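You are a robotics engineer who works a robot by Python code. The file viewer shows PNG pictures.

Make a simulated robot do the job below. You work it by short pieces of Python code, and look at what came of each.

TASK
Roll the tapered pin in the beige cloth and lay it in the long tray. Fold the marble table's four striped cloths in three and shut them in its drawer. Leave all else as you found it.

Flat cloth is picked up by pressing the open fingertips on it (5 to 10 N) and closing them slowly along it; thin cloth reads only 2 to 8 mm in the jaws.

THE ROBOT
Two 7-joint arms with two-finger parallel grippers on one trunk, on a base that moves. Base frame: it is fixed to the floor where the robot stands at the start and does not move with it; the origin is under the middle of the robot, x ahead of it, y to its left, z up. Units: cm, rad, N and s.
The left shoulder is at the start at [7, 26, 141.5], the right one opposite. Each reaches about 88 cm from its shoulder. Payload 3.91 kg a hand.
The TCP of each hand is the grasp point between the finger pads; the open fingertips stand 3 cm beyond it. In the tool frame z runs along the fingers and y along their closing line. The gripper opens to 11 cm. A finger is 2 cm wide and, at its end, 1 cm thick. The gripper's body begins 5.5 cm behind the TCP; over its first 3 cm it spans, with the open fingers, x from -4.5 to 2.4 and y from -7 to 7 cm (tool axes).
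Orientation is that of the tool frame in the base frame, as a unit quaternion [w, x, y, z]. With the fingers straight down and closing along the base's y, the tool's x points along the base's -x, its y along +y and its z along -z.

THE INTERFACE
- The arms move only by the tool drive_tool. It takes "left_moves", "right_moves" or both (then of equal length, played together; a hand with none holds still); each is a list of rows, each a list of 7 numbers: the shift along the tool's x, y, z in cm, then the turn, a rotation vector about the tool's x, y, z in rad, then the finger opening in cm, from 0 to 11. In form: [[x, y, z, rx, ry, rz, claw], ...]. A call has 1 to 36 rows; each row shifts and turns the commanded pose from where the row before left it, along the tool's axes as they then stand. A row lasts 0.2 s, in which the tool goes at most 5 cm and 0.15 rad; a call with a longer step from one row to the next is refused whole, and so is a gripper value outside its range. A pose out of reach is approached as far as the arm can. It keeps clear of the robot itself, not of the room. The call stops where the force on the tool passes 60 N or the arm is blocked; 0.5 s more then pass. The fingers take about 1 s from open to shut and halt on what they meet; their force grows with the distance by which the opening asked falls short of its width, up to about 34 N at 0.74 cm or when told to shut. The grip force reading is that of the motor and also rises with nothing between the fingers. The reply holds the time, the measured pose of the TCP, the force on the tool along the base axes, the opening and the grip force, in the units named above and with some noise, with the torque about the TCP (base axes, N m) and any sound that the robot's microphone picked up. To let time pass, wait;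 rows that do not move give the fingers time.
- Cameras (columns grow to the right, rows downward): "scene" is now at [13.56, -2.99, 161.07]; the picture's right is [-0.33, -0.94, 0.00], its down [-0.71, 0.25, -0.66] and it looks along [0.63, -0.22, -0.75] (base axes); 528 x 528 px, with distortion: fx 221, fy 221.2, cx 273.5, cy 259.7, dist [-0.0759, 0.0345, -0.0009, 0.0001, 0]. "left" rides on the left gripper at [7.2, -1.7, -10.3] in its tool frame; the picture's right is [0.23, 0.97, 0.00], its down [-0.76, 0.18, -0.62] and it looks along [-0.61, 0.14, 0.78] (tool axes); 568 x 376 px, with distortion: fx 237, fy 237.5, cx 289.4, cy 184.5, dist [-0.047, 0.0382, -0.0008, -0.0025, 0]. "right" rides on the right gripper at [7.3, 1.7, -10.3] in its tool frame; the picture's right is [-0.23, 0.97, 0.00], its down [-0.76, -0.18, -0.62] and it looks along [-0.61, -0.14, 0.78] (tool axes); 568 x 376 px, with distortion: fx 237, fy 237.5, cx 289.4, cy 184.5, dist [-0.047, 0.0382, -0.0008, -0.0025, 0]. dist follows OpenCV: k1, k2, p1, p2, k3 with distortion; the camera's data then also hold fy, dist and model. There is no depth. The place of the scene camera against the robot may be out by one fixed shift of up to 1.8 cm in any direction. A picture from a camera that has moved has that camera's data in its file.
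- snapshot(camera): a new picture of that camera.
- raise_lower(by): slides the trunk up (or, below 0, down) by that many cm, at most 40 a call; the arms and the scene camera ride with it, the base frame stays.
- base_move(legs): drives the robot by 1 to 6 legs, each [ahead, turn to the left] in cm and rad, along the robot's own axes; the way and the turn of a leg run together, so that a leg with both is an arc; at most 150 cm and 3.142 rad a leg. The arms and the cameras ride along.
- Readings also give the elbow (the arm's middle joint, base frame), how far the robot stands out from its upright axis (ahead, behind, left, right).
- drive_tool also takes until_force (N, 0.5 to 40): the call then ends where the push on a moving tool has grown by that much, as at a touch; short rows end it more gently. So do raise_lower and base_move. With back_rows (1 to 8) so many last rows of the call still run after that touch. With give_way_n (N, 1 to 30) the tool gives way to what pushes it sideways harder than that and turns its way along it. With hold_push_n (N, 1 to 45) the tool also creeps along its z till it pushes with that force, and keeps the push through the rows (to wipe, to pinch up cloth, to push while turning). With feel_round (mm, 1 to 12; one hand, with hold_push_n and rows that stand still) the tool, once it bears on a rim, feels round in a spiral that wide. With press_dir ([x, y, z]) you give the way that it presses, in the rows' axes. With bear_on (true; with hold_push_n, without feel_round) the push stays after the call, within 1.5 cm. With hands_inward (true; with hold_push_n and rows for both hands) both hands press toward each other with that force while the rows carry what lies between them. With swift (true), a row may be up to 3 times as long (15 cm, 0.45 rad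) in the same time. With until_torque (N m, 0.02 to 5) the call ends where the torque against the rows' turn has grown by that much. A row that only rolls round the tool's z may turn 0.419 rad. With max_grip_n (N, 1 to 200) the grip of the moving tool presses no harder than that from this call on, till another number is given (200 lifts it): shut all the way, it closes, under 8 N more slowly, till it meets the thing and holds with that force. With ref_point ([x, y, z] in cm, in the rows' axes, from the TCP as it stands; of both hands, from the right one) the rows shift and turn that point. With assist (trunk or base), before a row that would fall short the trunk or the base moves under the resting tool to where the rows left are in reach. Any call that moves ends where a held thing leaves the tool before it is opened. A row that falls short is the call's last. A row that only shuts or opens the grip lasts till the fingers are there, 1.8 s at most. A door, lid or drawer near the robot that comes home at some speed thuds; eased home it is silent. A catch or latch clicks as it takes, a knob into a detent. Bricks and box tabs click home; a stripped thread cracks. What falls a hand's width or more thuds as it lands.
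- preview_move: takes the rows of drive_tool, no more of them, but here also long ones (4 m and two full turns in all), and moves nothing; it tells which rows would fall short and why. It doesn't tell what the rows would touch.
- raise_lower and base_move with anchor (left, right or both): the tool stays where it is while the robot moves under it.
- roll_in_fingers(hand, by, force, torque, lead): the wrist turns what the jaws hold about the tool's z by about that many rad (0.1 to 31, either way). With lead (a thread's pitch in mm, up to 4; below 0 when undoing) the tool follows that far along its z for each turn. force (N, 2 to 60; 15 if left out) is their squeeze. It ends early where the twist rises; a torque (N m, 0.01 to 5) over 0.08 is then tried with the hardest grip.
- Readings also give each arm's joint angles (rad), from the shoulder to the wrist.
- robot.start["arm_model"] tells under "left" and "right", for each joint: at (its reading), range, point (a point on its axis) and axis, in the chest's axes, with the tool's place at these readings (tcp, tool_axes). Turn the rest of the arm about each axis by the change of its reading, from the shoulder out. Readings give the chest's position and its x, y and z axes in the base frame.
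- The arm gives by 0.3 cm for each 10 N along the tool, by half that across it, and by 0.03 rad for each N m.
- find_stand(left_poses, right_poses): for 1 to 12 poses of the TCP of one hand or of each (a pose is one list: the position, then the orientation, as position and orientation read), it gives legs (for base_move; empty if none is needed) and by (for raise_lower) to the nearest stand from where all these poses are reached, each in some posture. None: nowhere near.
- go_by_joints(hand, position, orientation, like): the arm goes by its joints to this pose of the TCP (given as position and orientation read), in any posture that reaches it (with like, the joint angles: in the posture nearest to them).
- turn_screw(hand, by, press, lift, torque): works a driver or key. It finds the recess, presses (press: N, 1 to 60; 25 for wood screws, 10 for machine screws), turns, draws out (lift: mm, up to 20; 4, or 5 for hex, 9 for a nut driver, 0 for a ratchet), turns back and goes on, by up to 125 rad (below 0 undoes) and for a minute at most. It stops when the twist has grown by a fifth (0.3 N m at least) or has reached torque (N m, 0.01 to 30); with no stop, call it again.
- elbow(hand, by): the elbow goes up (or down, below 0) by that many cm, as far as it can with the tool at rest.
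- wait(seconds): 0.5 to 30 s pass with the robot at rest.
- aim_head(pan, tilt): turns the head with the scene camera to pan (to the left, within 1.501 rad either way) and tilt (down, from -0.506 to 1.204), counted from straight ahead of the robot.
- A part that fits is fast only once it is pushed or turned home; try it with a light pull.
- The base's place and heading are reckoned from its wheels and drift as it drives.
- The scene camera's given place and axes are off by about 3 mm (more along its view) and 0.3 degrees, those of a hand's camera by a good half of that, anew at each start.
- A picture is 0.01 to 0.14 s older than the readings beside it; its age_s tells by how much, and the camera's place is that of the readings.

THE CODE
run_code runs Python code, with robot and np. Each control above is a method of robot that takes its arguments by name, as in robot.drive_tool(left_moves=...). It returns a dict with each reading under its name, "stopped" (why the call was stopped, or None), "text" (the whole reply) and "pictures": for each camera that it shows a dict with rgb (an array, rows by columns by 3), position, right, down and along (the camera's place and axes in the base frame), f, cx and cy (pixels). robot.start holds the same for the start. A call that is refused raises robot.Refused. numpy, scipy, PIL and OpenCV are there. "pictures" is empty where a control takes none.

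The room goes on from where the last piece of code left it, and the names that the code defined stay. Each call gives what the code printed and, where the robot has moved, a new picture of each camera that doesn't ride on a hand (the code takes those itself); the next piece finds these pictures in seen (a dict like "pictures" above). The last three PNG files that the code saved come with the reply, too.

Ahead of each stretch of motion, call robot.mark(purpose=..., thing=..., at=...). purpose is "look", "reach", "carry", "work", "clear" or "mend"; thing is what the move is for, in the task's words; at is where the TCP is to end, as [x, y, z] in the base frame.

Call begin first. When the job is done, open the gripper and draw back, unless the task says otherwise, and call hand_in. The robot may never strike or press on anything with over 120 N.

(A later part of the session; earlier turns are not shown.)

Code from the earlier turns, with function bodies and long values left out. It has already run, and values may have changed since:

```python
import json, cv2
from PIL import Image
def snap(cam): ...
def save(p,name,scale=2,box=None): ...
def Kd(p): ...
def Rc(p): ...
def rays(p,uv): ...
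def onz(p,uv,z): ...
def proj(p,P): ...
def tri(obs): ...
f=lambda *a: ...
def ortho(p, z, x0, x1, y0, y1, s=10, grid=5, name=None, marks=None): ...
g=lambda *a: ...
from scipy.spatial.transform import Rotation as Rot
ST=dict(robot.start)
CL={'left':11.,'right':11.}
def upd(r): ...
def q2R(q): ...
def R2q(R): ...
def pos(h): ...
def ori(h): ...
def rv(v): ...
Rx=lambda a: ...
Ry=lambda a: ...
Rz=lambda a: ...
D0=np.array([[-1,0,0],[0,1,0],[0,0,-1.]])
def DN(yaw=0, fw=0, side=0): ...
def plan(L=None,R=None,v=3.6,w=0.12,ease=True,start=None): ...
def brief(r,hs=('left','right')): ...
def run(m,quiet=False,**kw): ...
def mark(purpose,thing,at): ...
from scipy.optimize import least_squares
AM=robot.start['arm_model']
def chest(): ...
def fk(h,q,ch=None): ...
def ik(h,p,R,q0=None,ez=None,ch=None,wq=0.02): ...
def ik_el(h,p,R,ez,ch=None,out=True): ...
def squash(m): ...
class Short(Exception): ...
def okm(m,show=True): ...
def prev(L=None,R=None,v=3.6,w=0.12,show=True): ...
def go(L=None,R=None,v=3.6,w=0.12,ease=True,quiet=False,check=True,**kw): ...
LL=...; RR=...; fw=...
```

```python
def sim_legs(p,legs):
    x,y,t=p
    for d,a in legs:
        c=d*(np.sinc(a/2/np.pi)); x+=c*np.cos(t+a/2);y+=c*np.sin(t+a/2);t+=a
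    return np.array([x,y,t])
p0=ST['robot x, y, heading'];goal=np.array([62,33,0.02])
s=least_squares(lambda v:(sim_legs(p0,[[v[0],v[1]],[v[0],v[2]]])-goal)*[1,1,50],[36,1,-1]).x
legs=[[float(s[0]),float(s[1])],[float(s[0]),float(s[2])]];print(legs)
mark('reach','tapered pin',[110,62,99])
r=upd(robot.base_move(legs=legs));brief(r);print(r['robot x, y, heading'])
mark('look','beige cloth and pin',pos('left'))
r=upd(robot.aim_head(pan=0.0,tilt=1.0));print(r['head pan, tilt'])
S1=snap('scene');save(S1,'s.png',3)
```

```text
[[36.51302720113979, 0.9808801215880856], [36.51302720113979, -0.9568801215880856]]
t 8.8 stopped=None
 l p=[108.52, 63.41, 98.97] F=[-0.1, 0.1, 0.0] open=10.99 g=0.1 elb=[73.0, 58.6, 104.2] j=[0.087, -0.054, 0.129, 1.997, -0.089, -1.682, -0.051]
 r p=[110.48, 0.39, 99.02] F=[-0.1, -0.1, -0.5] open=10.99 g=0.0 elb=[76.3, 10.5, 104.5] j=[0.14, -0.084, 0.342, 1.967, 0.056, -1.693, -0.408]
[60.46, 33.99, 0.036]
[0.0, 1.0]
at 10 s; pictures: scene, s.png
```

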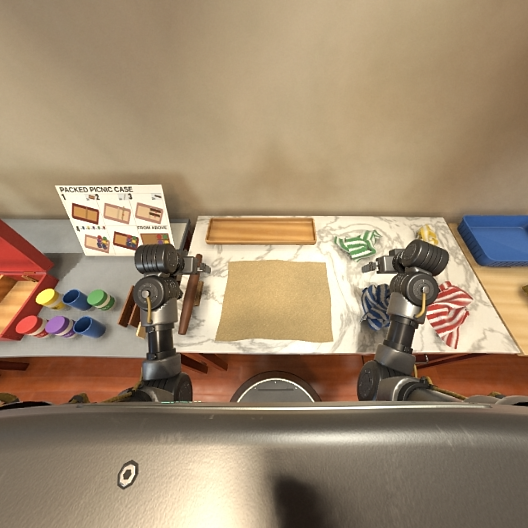

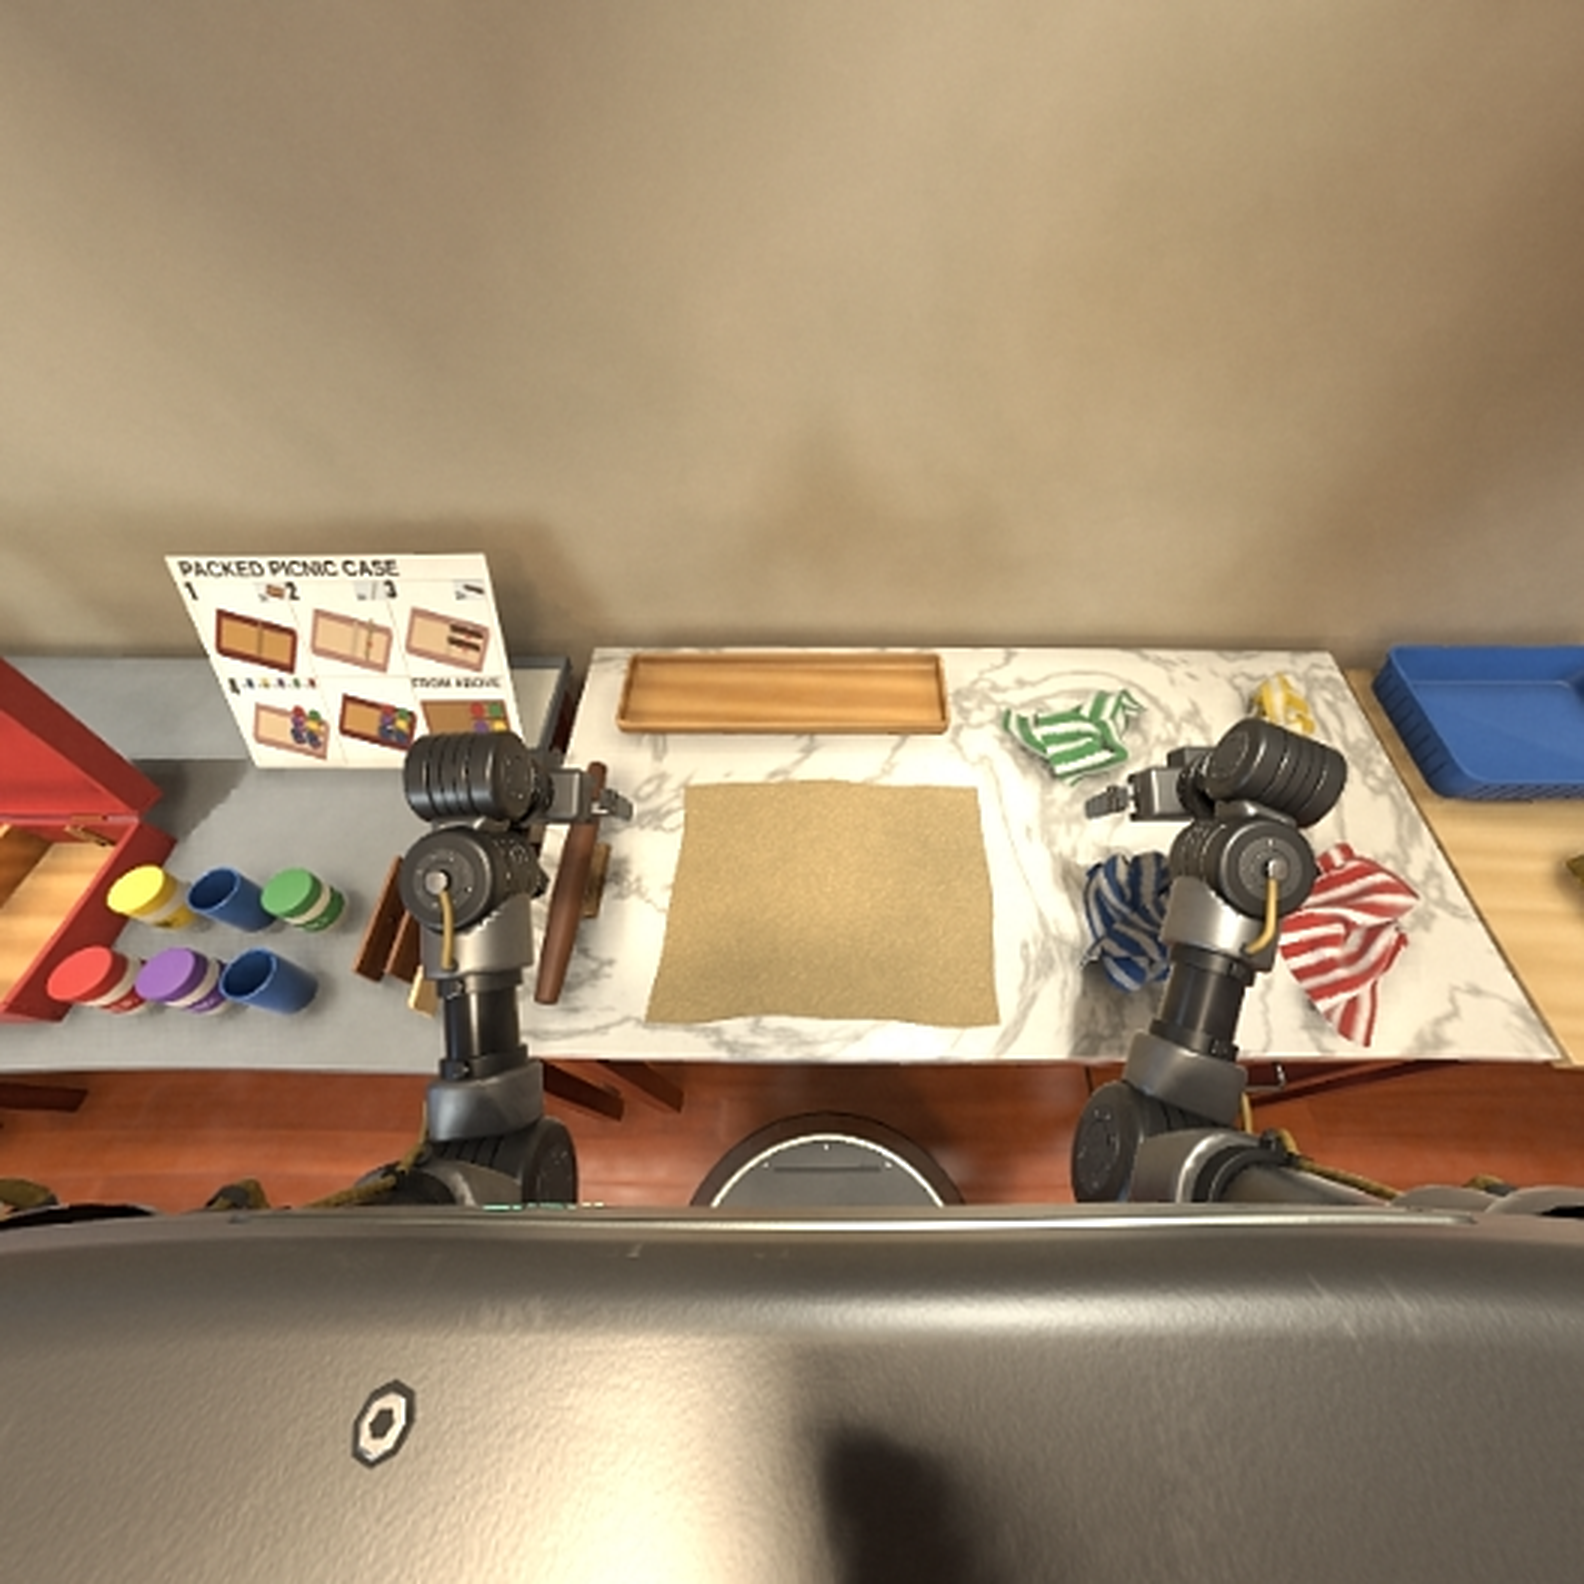

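```python
L1=snap('left');R1=snap('right');save(L1,'l.png',2.5);save(R1,'r.png',2.5)
print(S1['position'],L1['position'],R1['position'])
save(S1,'s.png',6,(165,200,400,365))
```

```text
[ 73.33  34.23 159.74] [ 97.99  61.32 105.74] [ 99.78   1.83 105.69]
at 10 s; pictures: l.png, r.png, s.png
```

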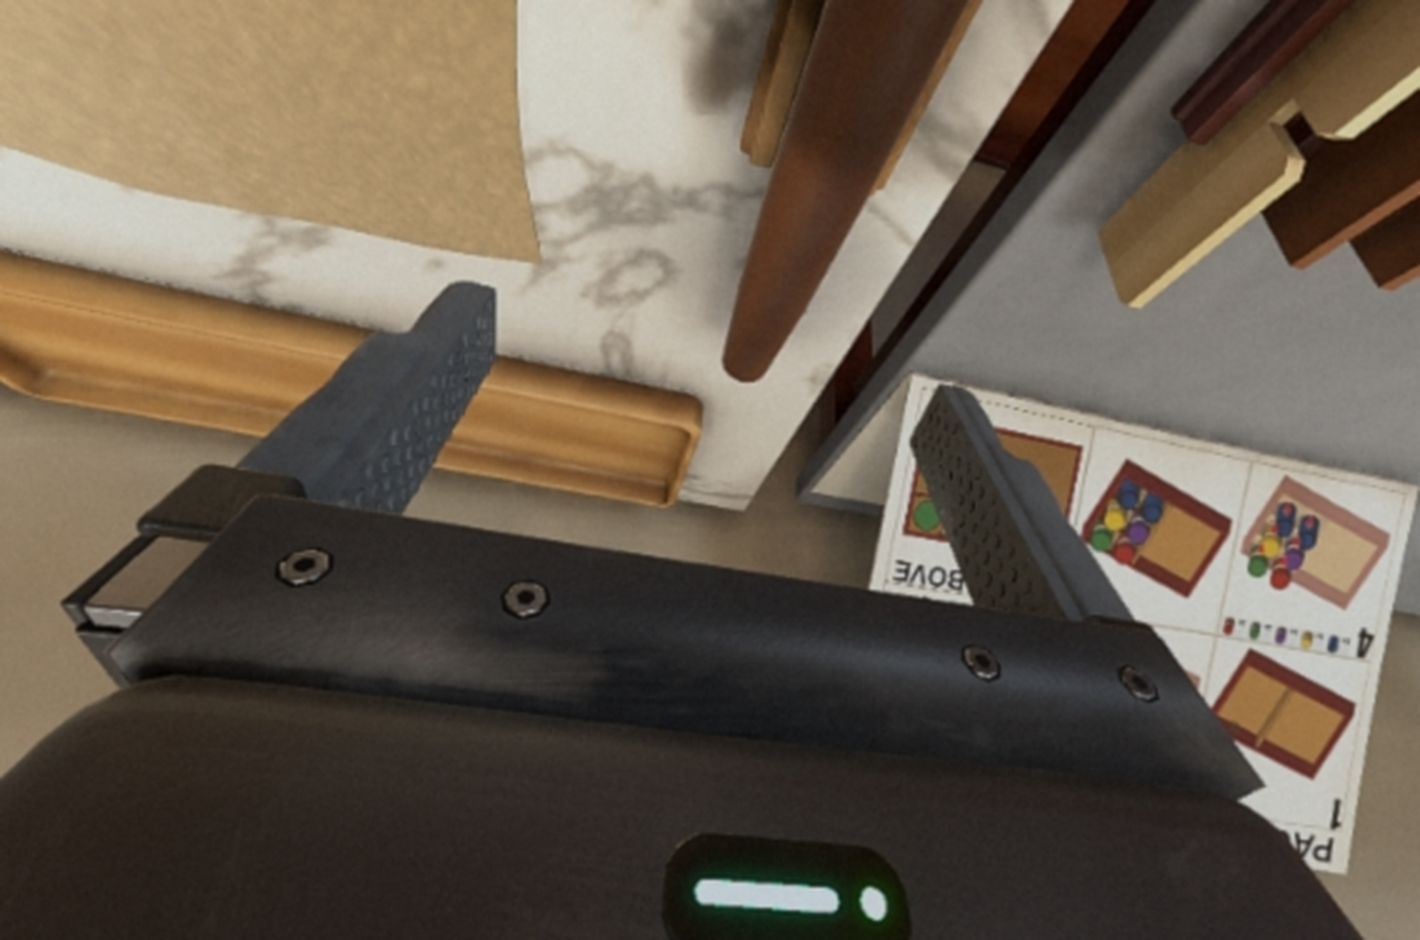

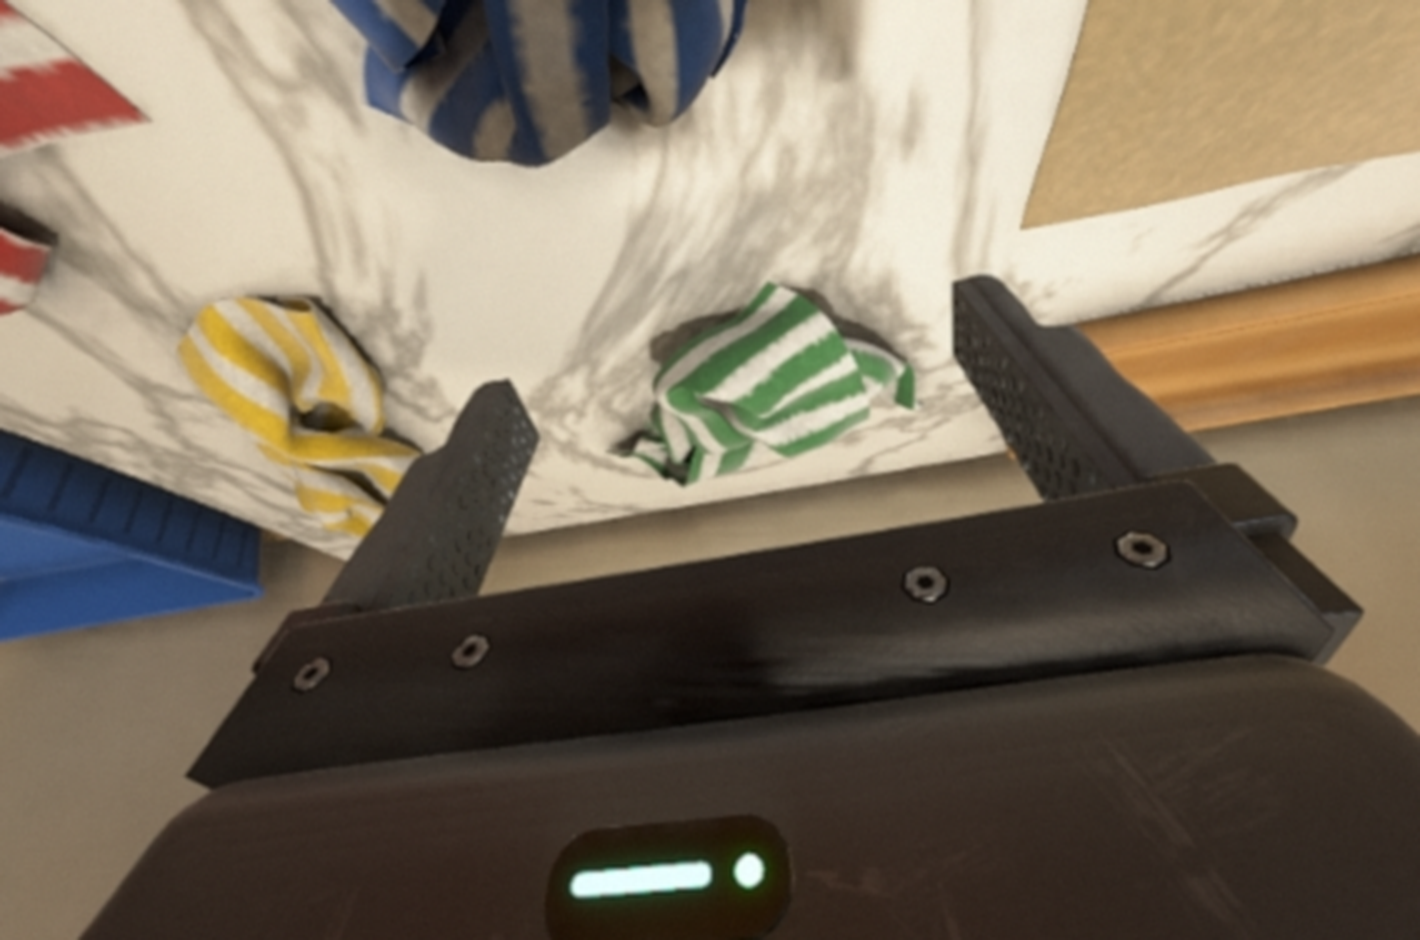

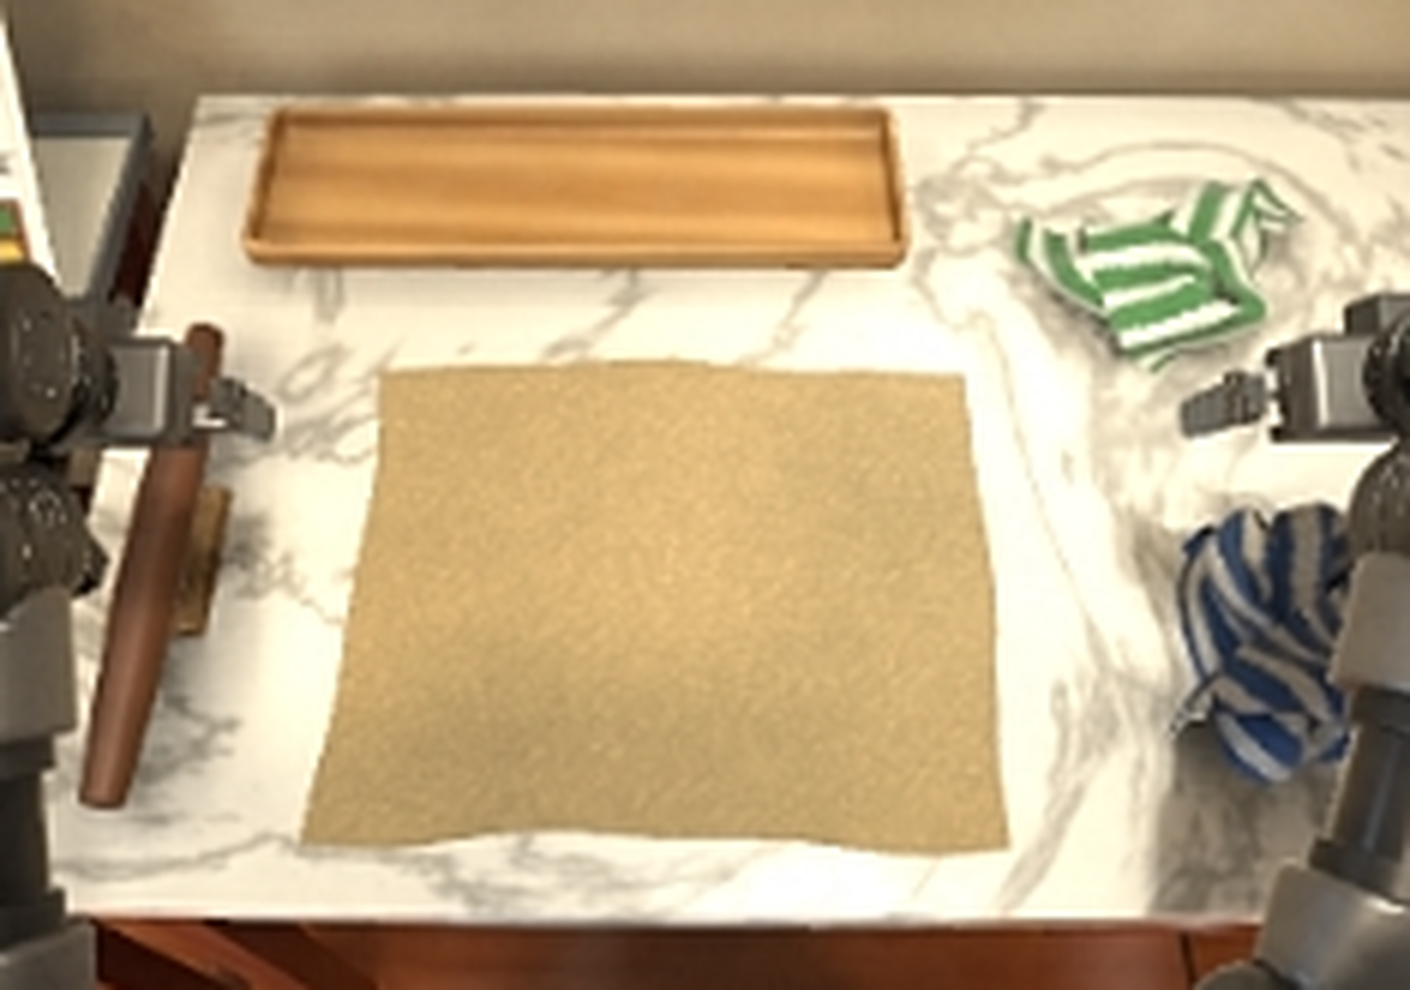

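```python
def px(x,y,s,o=(0,0)): return ((x+.5)/s-.5+o[0],(y+.5)/s-.5+o[1])
sp=lambda x,y:px(x,y,6,(165,200)); hp=lambda x,y:px(x,y,2.5)
def shifted(p,d):
    q=dict(p);q['position']=np.array(p['position'])+d;return q
pairs=[(L1,hp(541,263),sp(379,377)),(R1,hp(1022,229),sp(963,376)),(L1,hp(746,511),sp(198,97))]
tipL=pos('left')+ori('left')@[0,-6,3];tipR=pos('right')+ori('right')@[0,6,3]
def f(v):
    S=shifted(S1,v[:3]);e=[]
    for P,a,b in pairs: e+=list(proj(S,onz(P,[a],v[3]))[0]-b)
    e+=list(0.5*(proj(S,tipL)[0]-sp(270,425)))+list(0.5*(proj(S,tipR)[0]-sp(1184,420)))
    return e+list(v[:3]*0.2)
s=least_squares(f,[0,0,0,82.5]);print(s.x,s.fun)
for P,a,b in pairs: print(onz(P,[a],s.x[3]),onz(S1,[b],s.x[3]))
```

```text
[ 0.65  0.57  0.   82.67] [-0.04 -1.01  0.06  0.72  0.17  0.08 -0.21 -0.03 -0.07  0.37  0.13  0.11  0.  ]
[[122.05  55.3   82.67]] [[120.9   54.64  82.67]]
[[122.57  15.05  82.67]] [[122.27  14.47  82.67]]
[[147.37  73.61  82.67]] [[146.76  73.14  82.67]]
at 10 s; pictures: none, as the robot has not moved
```

```python
SH=np.array([0.65,0.57,0.0]);ZT=82.7
def snap(cam):
    p=robot.snapshot(camera=cam)['pictures'][cam]
    if cam=='scene':
        p=shifted(p,Rz(ST['robot x, y, heading'][2]-0.036)@SH)
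    return p
S1s=shifted(S1,SH)
sil=[(L1,hp(*a)) for a in [(724,355),(745,260),(773,165),(800,70),(826,3),(778,352),(822,270),(873,190),(915,100),(960,5)]]
sil+=[(S1s,sp(*a)) for a in [(80,795),(93,710),(107,630),(125,540),(148,460),(126,797),(148,710),(170,630),(190,540),(205,460),(188,332),(222,337)]]
ends=[(L1,hp(747,381),1),(S1s,sp(205,324),1),(S1s,sp(102,808),0)]
def pinf(v):
    a=np.array([v[0],v[1],v[4]]);b=np.array([v[2],v[3],v[4]]);u=(b-a);Ln=np.linalg.norm(u);u/=Ln;e=[]
    for p,uv in sil:
        d=rays(p,[uv])[0];o=np.array(p['position']);n=np.cross(d,u);n/=np.linalg.norm(n)
        t=np.linalg.lstsq(np.c_[u,-d],o-a,rcond=None)[0][0]
        r=v[5]-(v[5]-v[6])*(abs(2*t/Ln-1))**v[7]
        e.append(abs((o-a)@n)-r)
    th=np.linspace(0,6.3,60);w=np.cross(u,[0,0,1]);
    for p,uv,k in ends:
        ring=(b if k else a)+v[6]*(np.outer(np.cos(th),w)+np.outer(np.sin(th),[0,0,1]))
        e.append(0.2*np.min(np.linalg.norm(proj(p,ring)-uv,axis=1)))
    e.append(0.1*(v[7]-2))
    return e
s=least_squares(pinf,[91,65,123,66,86,2.2,1.2,2]);print(s.x,s.fun);PIN=s.x
print('cloth',onz(S1s,[sp(302,843),sp(1010,848),sp(963,376),sp(379,377),sp(580,828),sp(650,358)],ZT+.1))
print('table front',onz(S1s,[sp(100,917),sp(1250,920)],ZT),'back',onz(S1s,[sp(198,97),sp(1400,100)],ZT))
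print('tray rim',tri([(L1,hp(697,402)),(S1s,sp(247,243))]),tri([(L1,hp(672,500)),(S1s,sp(273,110))]))
for z in (ZT,85): print(onz(S1s,[sp(247,243),sp(908,243),sp(892,110),sp(273,110),sp(252,265),sp(900,267)],z))
print('stand',onz(L1,[hp(742,150),hp(770,165),hp(880,190)],ZT+1),onz(S1s,[sp(230,492),sp(203,632)],ZT+1))
ortho(S1s,ZT,80,155,-55,80,11,name='o.png');
```

```text
[ 90.79  65.95 122.33  66.62  86.     1.85   1.12   1.8 ] [-0.    0.09  0.02  0.07 -0.07  0.08 -0.1   0.12 -0.04 -0.09 -0.01 -0.01  0.01  0.08 -0.02  0.04 -0.09 -0.01 -0.02  0.01  0.02 -0.02  0.06  0.11  0.01 -0.02]
cloth [[ 90.35  55.23  82.8 ]
 [ 91.35  15.21  82.8 ]
 [122.83  15.08  82.8 ]
 [121.47  55.18  82.8 ]
 [ 91.81  39.54  82.8 ]
 [123.62  36.63  82.8 ]]
table front [[85.84 65.89 82.7 ]
 [87.68  2.15 82.7 ]] back [[147.39  73.69  82.7 ]
 [150.49 -23.37  82.7 ]]
tray rim (array([132.71,  66.24,  82.29]), [array([2.3, 2.6]), array([1.2, 0.8])]) (array([144.4 ,  66.4 ,  84.41]), [array([0.6, 0.5]), array([0.4, 0.2])])
[[132.81  66.71  82.7 ]
 [134.33  18.02  82.7 ]
 [147.59  18.3   82.7 ]
 [146.11  67.32  82.7 ]
 [130.81  65.93  82.7 ]
 [132.11  18.77  82.7 ]]
[[131.06  65.75  85.  ]
 [132.53  18.52  85.  ]
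 [145.39  18.79  85.  ]
 [143.96  66.35  85.  ]
 [129.12  65.    85.  ]
 [130.38  19.24  85.  ]]
stand [[112.21  63.58  83.7 ]
 [112.49  64.83  83.7 ]
 [112.17  69.5   83.7 ]] [[111.87  63.39  83.7 ]
 [102.33  63.15  83.7 ]]
at 10 s; pictures: o.png
```

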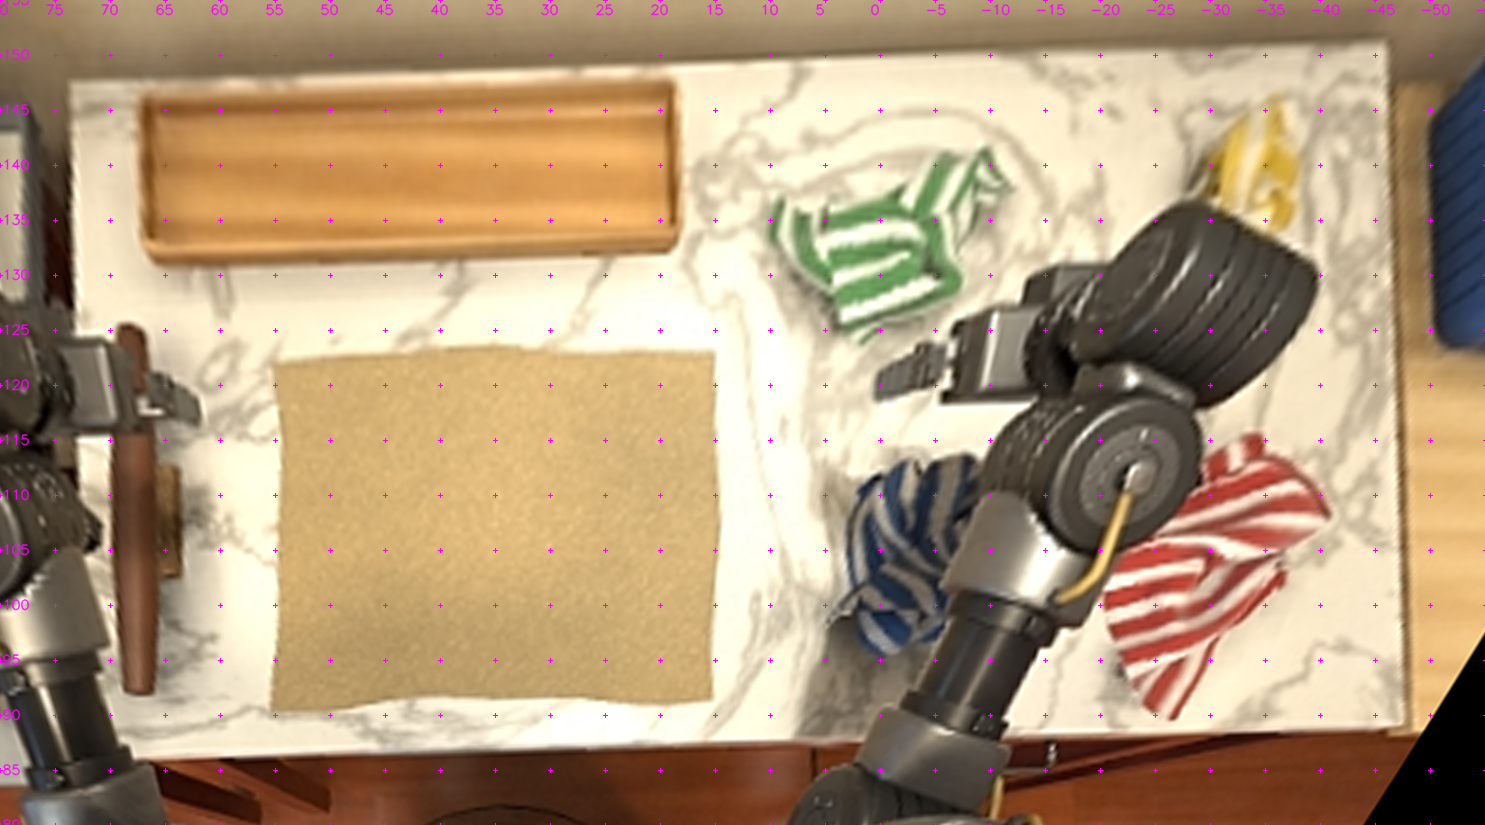

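```python
def TO(yaw=0,pitch=0,roll=0):
    # yaw about base z, then pitch about the tool's closing axis (fingertips lean away from the camera side), roll about tool x
    return Rz(yaw)@Ry(-pitch)@Rx(roll)@D0
pa=0.021
pc=np.array([106.56,66.29,86.0])
for pt in (0.1,0.2,0.3):
    G=TO(pa,pt); g=pc-G[:,2]*2.0
    P_=TO(0.015-np.pi/2,pt); pl=np.array([102.2,35.2,84.75])-P_[:,2]*2.0
    seq=[(g+[0,0,4.5],TO(pa,pt+.1),7),(g,G,7),(g+[0,0,4],TO(pa,pt+0.05),3),(pl+[0,6,5],TO(-1.3,pt),3),(pl,P_,3)]
    print(pt,prev(L=seq))
```

```text
PREVIEW 20 left hand would fall short: row 19, 20 (row 19: the arm would meet the robot's body; short by 1.2 cm and 0.035 rad; another posture of the arm reaches the last pose; with assist the robot looks for a place from which the rows are in reach)
0.1 False
PREVIEW 20 left hand would fall short: row 19, 20 (row 19: the arm would meet the robot's body; short by 3.6 cm and 0.105 rad; another posture of the arm reaches the last pose; with assist the robot looks for a place from which the rows are in reach)
0.2 False
PREVIEW 20 left hand would fall short: row 18, 19, 20 (row 18: the arm would meet the robot's body; short by 2.8 cm and 0.105 rad; another posture of the arm reaches the last pose; with assist the robot looks for a place from which the rows are in reach)
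0.3 False
at 10 s; pictures: scene
```

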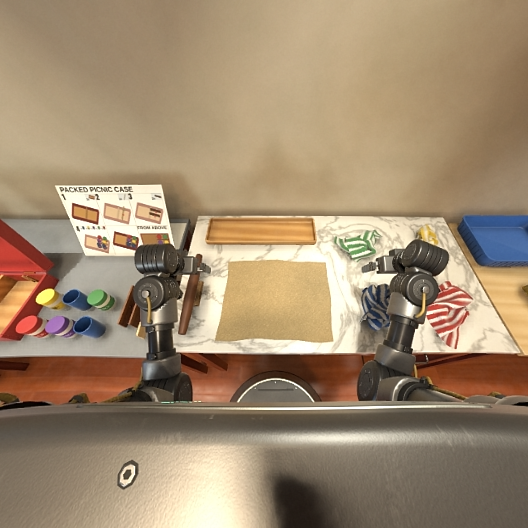

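```python
for sg in (-1,1):
  for pt in (0,0.1,0.2,0.3):
    G=TO(pa,pt); g=pc-G[:,2]*2.0
    P_=TO(0.015+sg*np.pi/2,pt); pl=np.array([102.2,35.2,84.75])-P_[:,2]*2.0
    seq=[(g+[0,0,4.5],TO(pa,pt+.2),7),(g,G,7),(g+[0,0,4],TO(pa,pt+0.1),3),(pl+[0,6,4],TO(sg*1.3,pt),3),(pl,P_,3)]
    print(sg,pt,prev(L=seq))
```

```text
PREVIEW 20 left hand would fall short: row 6, 7, 8, 9, 10, 11, 12 (row 6: the arm would meet the robot's body; short by 1.2 cm and 0.035 rad; another posture of the arm reaches the last pose; with assist the robot looks for a place from which the rows are in reach)
-1 0 False
PREVIEW 20 left hand would fall short: row 19, 20 (row 19: the arm would meet the robot's body; short by 1.1 cm and 0.035 rad; another posture of the arm reaches the last pose; with assist the robot looks for a place from which the rows are in reach)
-1 0.1 False
PREVIEW 20 left hand would fall short: row 19, 20 (row 19: the arm would meet the robot's body; short by 3.4 cm and 0.105 rad; another posture of the arm reaches the last pose; with assist the robot looks for a place from which the rows are in reach)
-1 0.2 False
-1 0.3 True
PREVIEW 20 left hand would fall short: row 19 (row 19: the arm would meet the robot's body; short by 0.8 cm and 0.035 rad; the last pose is in reach with the trunk moved by -5.0 cm; with assist the robot looks for a place from which the rows are in reach)
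1 0 False
PREVIEW 20 left hand would fall short: row 20 (row 20: the arm would meet the robot's body; short by 0.5 cm and 0.017 rad; another posture of the arm reaches the last pose; with assist the robot looks for a place from which the rows are in reach)
1 0.1 False
PREVIEW 20 left hand would fall short: row 20 (row 20: the arm would meet the robot's body; short by 0.7 cm and 0.035 rad; the last pose is in reach with the trunk moved by -5.0 cm; with assist the robot looks for a place from which the rows are in reach)
1 0.2 False
PREVIEW 20 left hand would fall short: row 20 (row 20: the arm would meet the robot's body; short by 1.0 cm and 0.035 rad; the last pose is in reach with the trunk moved by -5.0 cm; with assist the robot looks for a place from which the rows are in reach)
1 0.3 False
at 10 s; pictures: scene
```

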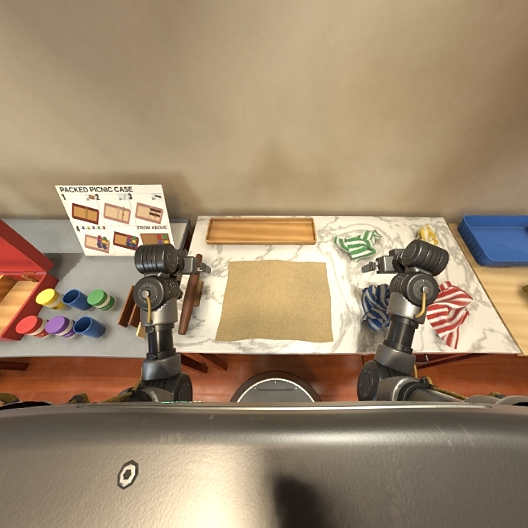

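```python
def swivel(h,pts):
    S,E,W=pts[1],pts[3],pts[4];n=(W-S)/np.linalg.norm(W-S)
    dn=np.array([0,0,-1.]);dn=dn-n*(dn@n);dn/=np.linalg.norm(dn)
    o=np.cross(n,dn)*(1 if h=='left' else -1);e=E-S
    return np.arctan2(e@o,e@dn)
def ik_sw(h,p,R,sw,ch=None,q0=None):
    rg=np.array(AM[h]['range']);best=None
    def f(q):
        P,O,pts=fk(h,q,ch)
        return [*(P-p),*(30*Rot.from_matrix(O@R.T).as_rotvec()),3*(swivel(h,pts)-sw)]
    for s0 in ([q0] if q0 is not None else [[0.5,0.6,-1.2,1.5,-0.9,-0.6,j] for j in (2,0,-2)]+[[0.2,0,0,1.5,0,-1.6,0]]):
        s=least_squares(f,np.clip(s0,rg[:,0]+.02,rg[:,1]-.02),bounds=(rg[:,0]+.01,rg[:,1]-.01),max_nfev=60)
        if best is None or s.cost<best.cost: best=s
        if best.cost<1e-4: break
    return best.x,np.linalg.norm(best.fun),fk(h,best.x,ch)[2][3]
print(chest(),swivel('left',fk('left',ST['left_joint angles'])[2]))
for name,p,R in [('hover',[106.5,66.3,94],DN(0.02,0.2)),('grasp',[106.5,66.3,88],DN(0.02)),('place',[102.2,35.2,86.7],DN(-1.55)),('corner',[92,52,85.7],DN(0,0.3)),('arc',[98,52,95],DN(0,0)),('rel',[104,52,87],DN(0,-0.4)),('roll',[100,35,90],DN(0,0)),('rollend',[124,35,90],DN(0,0))]:
    for sw in (0.6,1.0,1.4):
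        q,e,el=ik_sw('left',np.array(p,float),R,sw);print(name,sw,q,round(e,2),el)
```

```text
(array([ 60.39,  33.82, 141.54]), array([[ 1.  , -0.03,  0.  ],
       [ 0.03,  1.  ,  0.  ],
       [-0.  ,  0.  ,  1.  ]])) -0.09336458446862392
hover 0.6 [ 0.26  0.33 -0.53  1.73  1.44 -1.89 -0.91] 0.0 [ 78.21  71.16 107.16]
hover 1.0 [ 0.64  0.72 -0.87  1.73 -1.46 -0.77  2.22] 0.55 [ 85.35  83.92 118.78]
hover 1.4 [ 0.81  0.79 -1.17  1.75 -1.3  -0.67  2.29] 0.0 [ 87.39  85.5  122.58]
grasp 0.6 [ 0.33  0.19 -0.43  1.38  1.46 -1.87 -1.1 ] 0.52 [ 81.    66.49 107.03]
grasp 1.0 [ 0.65  0.59 -0.87  1.37 -1.46 -0.71  2.02] 0.37 [ 87.35  79.94 116.78]
grasp 1.4 [ 0.82  0.66 -1.22  1.41 -1.3  -0.54  2.13] 0.0 [ 89.66  81.67 120.57]
place 0.6 [ 0.72 -0.03 -1.15  1.13 -1.46 -0.93  0.89] 0.74 [ 92.43  57.07 113.93]
place 1.0 [ 0.81 -0.01 -1.34  1.17 -1.42 -0.78  1.01] 0.0 [ 94.45  57.53 115.94]
place 1.4 [ 0.99 -0.02 -1.72  1.23 -1.24 -0.5   1.2 ] 0.0 [ 98.07  57.24 120.58]
corner 0.6 [-0.13  0.41 -0.75  1.98  0.07 -1.38  0.73] 0.0 [ 63.64  73.08 106.  ]
corner 1.0 [ 0.22  0.53 -0.99  1.94 -1.02 -1.31  2.04] 0.0 [ 75.14  77.39 108.88]
corner 1.4 [ 0.63  0.55 -1.56  1.94 -1.06 -1.18  2.56] 0.0 [ 85.9   77.97 114.23]
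arc 0.6 [ 0.11  0.22 -0.66  1.99  0.6  -2.    0.07] 0.95 [ 72.92  66.75 104.72]
arc 1.0 [ 1.06  0.47 -1.62  1.93 -1.46 -0.52  2.98] 1.5 [ 96.76  75.3  124.33]
arc 1.4 [ 1.07  0.46 -1.63  1.93 -1.46 -0.52  2.99] 0.31 [ 96.93  75.18 124.53]
rel 0.6 [ 0.35 -0.03 -0.41  1.23  0.59 -2.   -0.25] 1.54 [ 82.14  58.08 106.99]
rel 1.0 [ 1.01  0.21 -1.56  0.96 -1.46 -0.13  2.28] 1.43 [ 98.2   65.81 121.4 ]
rel 1.4 [ 1.01  0.2  -1.58  0.95 -1.46 -0.11  2.29] 0.25 [ 98.34  65.68 121.58]
roll 0.6 [ 0.44 -0.09 -1.24  1.38  1.46 -1.95 -0.27] 0.2 [ 83.45  54.36 108.03]
roll 1.0 [ 0.93  0.01 -1.53  1.38 -1.46 -0.63  2.86] 0.61 [ 97.08  58.2  119.07]
roll 1.4 [ 1.04 -0.   -1.72  1.42 -1.34 -0.5   2.94] 0.0 [ 98.97  57.84 121.93]
rollend 0.6 [ 0.94 -0.33 -0.34  0.24 -0.22 -1.19  0.64] 2.18 [ 97.33  47.68 123.1 ]
rollend 1.0 [ 0.95 -0.31 -0.4   0.24 -0.36 -1.17  0.78] 3.1 [ 97.59  48.18 123.22]
rollend 1.4 [ 0.96 -0.3  -0.46  0.24 -0.49 -1.13  0.93] 4.1 [ 97.88  48.63 123.43]
at 10 s; pictures: none, as the robot has not moved
```

```python
res=[]
for sg in (-1,1):
  for pt in (0.1,0.2,0.3,0.4):
    row=[]
    for fw in (0,0.08,0.16,0.24):
        G=TO(pa,pt); g=pc-G[:,2]*2.0
        P_=Ry(-fw)@TO(0.015+sg*np.pi/2,pt); pl=np.array([102.2,35.2,84.75])-P_[:,2]*2.0
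        seq=[(g+[0,0,4.5],TO(pa,pt+.2),7),(g,G,7),(g+[0,0,4],TO(pa,pt+0.05),3),(pl+[0,6,4],Ry(-fw)@TO(sg*1.3,pt),3),(pl,P_,3),(pl+[0,1,6],P_,5)]
        row.append(prev(L=seq,show=False))
    print(sg,pt,row)
```

```text
-1 0.1 [False, True, True, True]
-1 0.2 [False, False, True, True]
-1 0.3 [True, True, True, True]
-1 0.4 [True, True, True, True]
1 0.1 [False, True, True, True]
1 0.2 [False, True, True, True]
1 0.3 [False, True, True, True]
1 0.4 [False, False, True, True]
at 10 s; pictures: scene
```

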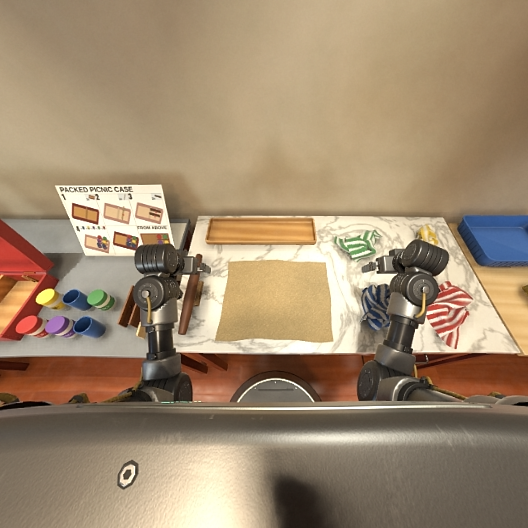

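```python
pt=0.1
G=TO(pa,pt); g=pc-G[:,2]*2.0
mark('reach','tapered pin',g)
go(L=[(g+[-0.3,0,4.5],TO(pa,pt+.2),7)])
L2=snap('left')
def draw(p,name,pts=None,lines=None,s=2.5,box=None):
    im=Image.fromarray(p['rgb']);o=(0,0)
    if box: im=im.crop(box);o=box[:2]
    im=np.array(im.resize((int(im.width*s),int(im.height*s)),Image.LANCZOS))
    T=lambda P:((proj(p,P)-o+.5)*s-.5)
    if pts is not None:
        for i,u in enumerate(T(pts)): cv2.drawMarker(im,tuple(int(a) for a in u),(0,255,255),cv2.MARKER_CROSS,12,1);cv2.putText(im,str(i),(int(u[0])+5,int(u[1])-5),0,0.5,(0,255,255),1)
    for l in (lines or []): cv2.polylines(im,[T(l).astype(np.int32)],False,(255,0,255),1)
    Image.fromarray(im).save(name)
def pinrings(c,ang,extra=0):
    u=np.array([np.cos(ang),np.sin(ang),0]);w=np.cross(u,[0,0,1]);th=np.linspace(0,6.3,40)
    return [c+u*s+(extra+1.85-0.73*(abs(s)/15.77)**1.8)*(np.outer(np.cos(th),w)+np.outer(np.sin(th),[0,0,1])) for s in (-15.77,-10,-5,0,5,10,15.77)]
draw(L2,'l.png',lines=pinrings(pc,pa))
```

```text
t 11.3 stopped=None
 l p=[105.97, 66.34, 92.47] F=[-0.2, 0.1, -0.1] open=7.05 g=0.1 elb=[71.1, 58.1, 103.9] j=[0.04, -0.075, 0.248, 1.868, -0.098, -1.599, -0.171]
  >> left joints allow a turn about the tool's z of: [3.665, -4.189]
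at 11 s; pictures: scene, l.png
```

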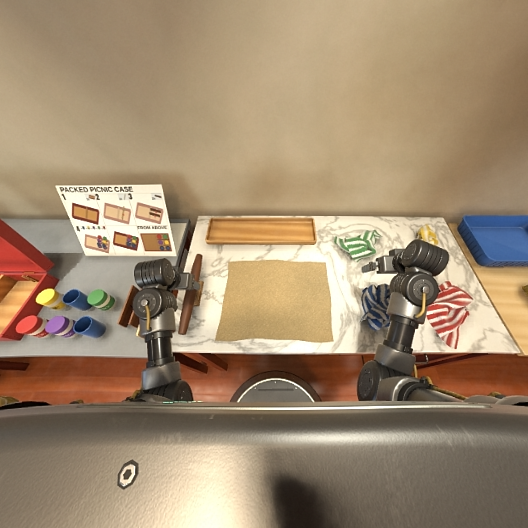

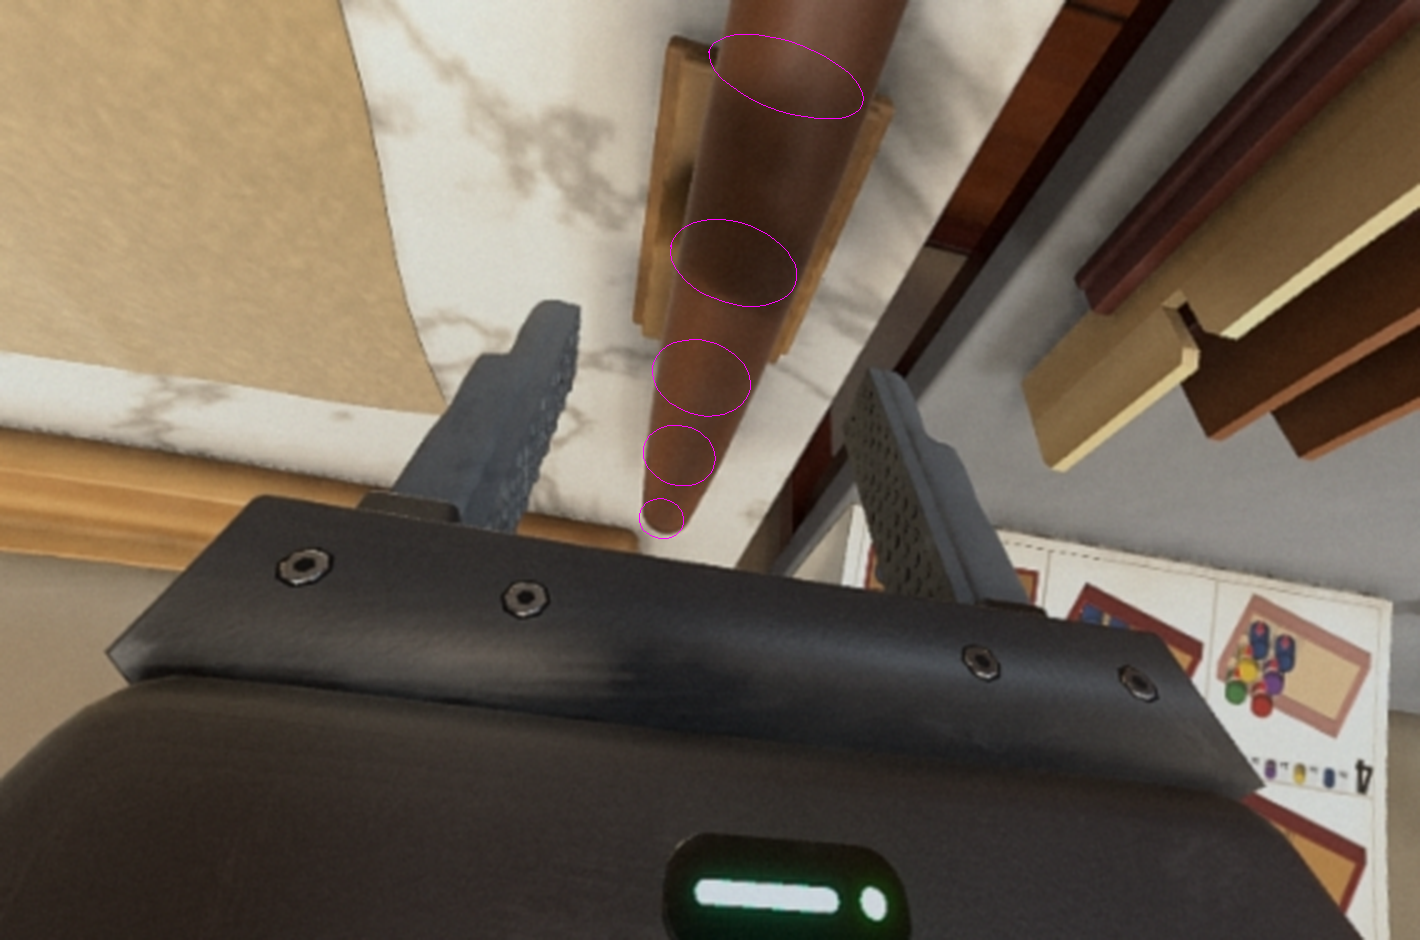

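```python
sil+=[(L2,hp(*a)) for a in [(729,3),(711,100),(690,200),(668,300),(651,400),(643,500),(906,3),(865,110),(830,200),(788,310),(745,400),(697,500)]]
ends.append((L2,hp(665,533),1))
s=least_squares(pinf,PIN);print(s.x,np.abs(s.fun).max());PIN=s.x
print(tri([(L1,hp(541,263)),(L2,hp(446,414))]))
print(tri([(L1,hp(741,150)),(L2,hp(633,322))]),tri([(L1,hp(752,161)),(L2,hp(644,335))]))
for z in (83.5,84,84.5,85): print(z,onz(L2,[hp(672,40),hp(686,48),hp(716,62),hp(873,97),hp(893,106),hp(644,335),hp(778,360)],z)[:,:2].tolist())
save(L2,'l.png',6,(235,0,375,160))
```

```text
[ 90.92  66.19 122.86  66.77  85.48   1.86   1.12   1.88] 0.1562132097247273
(array([122.14,  55.18,  82.5 ]), [array([-0.5, -0.6]), array([0.6, 0.5])])
(array([112.68,  63.6 ,  82.97]), [array([-0.1, -0.2]), array([0.1, 0.1])]) (array([112.62,  64.11,  83.58]), [array([-0., -0.]), array([-0., -0.])])
83.5 [[102.55556570487938, 63.481484362913385], [102.63379307163584, 63.851463296772806], [102.73677345849818, 64.64968796731618], [102.4213973323156, 68.80841581806742], [102.48084752553719, 69.40725487674506], [112.70112038916703, 64.10212824089652], [112.4068021771514, 69.43277333106933]]
84 [[102.36327555855244, 63.50918471008184], [102.43916917331735, 63.86812608624856], [102.53907735293438, 64.64253737163253], [102.23310982240166, 68.67719816239715], [102.29078644183977, 69.25817209402594], [112.20615856371455, 64.11131295924686], [111.92062072795238, 69.28292925794673]]
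84.5 [[102.17098541222549, 63.536885057250295], [102.24454527499886, 63.88478887572431], [102.3413812473706, 64.63538677594887], [102.04482231248771, 68.54598050672688], [102.10072535814237, 69.10908931130682], [111.71119673826207, 64.1204976775972], [111.43443927875336, 69.13308518482414]]
85 [[101.97869526589854, 63.56458540441875], [102.04992137668037, 63.901451665200064], [102.14368514180681, 64.62823618026522], [101.85653480257376, 68.41476285105661], [101.91066427444495, 68.96000652858768], [111.2162349128096, 64.12968239594754], [110.94825782955434, 68.98324111170155]]
at 11 s; pictures: l.png
```

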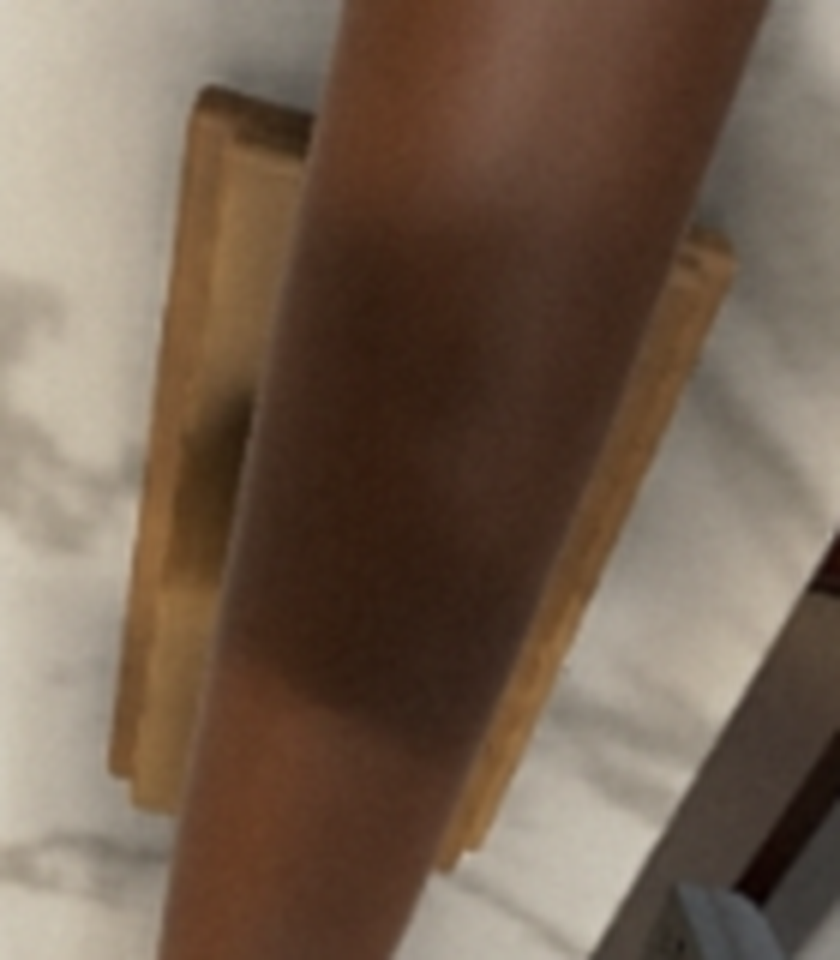

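```python
pa=0.018;pc=np.array([106.9,66.48,85.45])
G=TO(pa,pt); g=pc-G[:,2]*2.0
mark('reach','tapered pin',g)
go(L=[(g,G,5.5)],v=2.0)
def grip(L=None,R=None,n=1,quiet=False,**kw):
    m={}
    for h,c in (('left',L),('right',R)):
        if c is not None: m[h+'_moves']=[[0,0,0,0,0,0,float(CL[h]+(c-CL[h])*(i+1)/n)] for i in range(n)]
    return run(m,quiet=quiet,**kw)
grip(L=0,max_grip_n=25)
save(snap('left'),'l.png',2)
```

```text
t 12.6 stopped=None
 l p=[106.74, 66.45, 87.43] F=[-0.1, 0.0, -0.5] open=5.63 g=0.2 elb=[74.2, 60.9, 104.4] j=[0.124, 0.003, 0.162, 1.611, -0.077, -1.635, -0.098]
  >> left joints allow a turn about the tool's z of: [4.014, -4.189]
t 14.0 stopped=None
 l p=[106.77, 66.48, 87.48] F=[-0.3, 0.3, 0.4] open=3.80 g=20.3 elb=[74.3, 60.9, 104.4] j=[0.127, 0.003, 0.162, 1.609, -0.077, -1.637, -0.098]
  >> left joints allow a turn about the tool's z of: [4.014, -4.189]
at 14 s; pictures: scene, l.png
```

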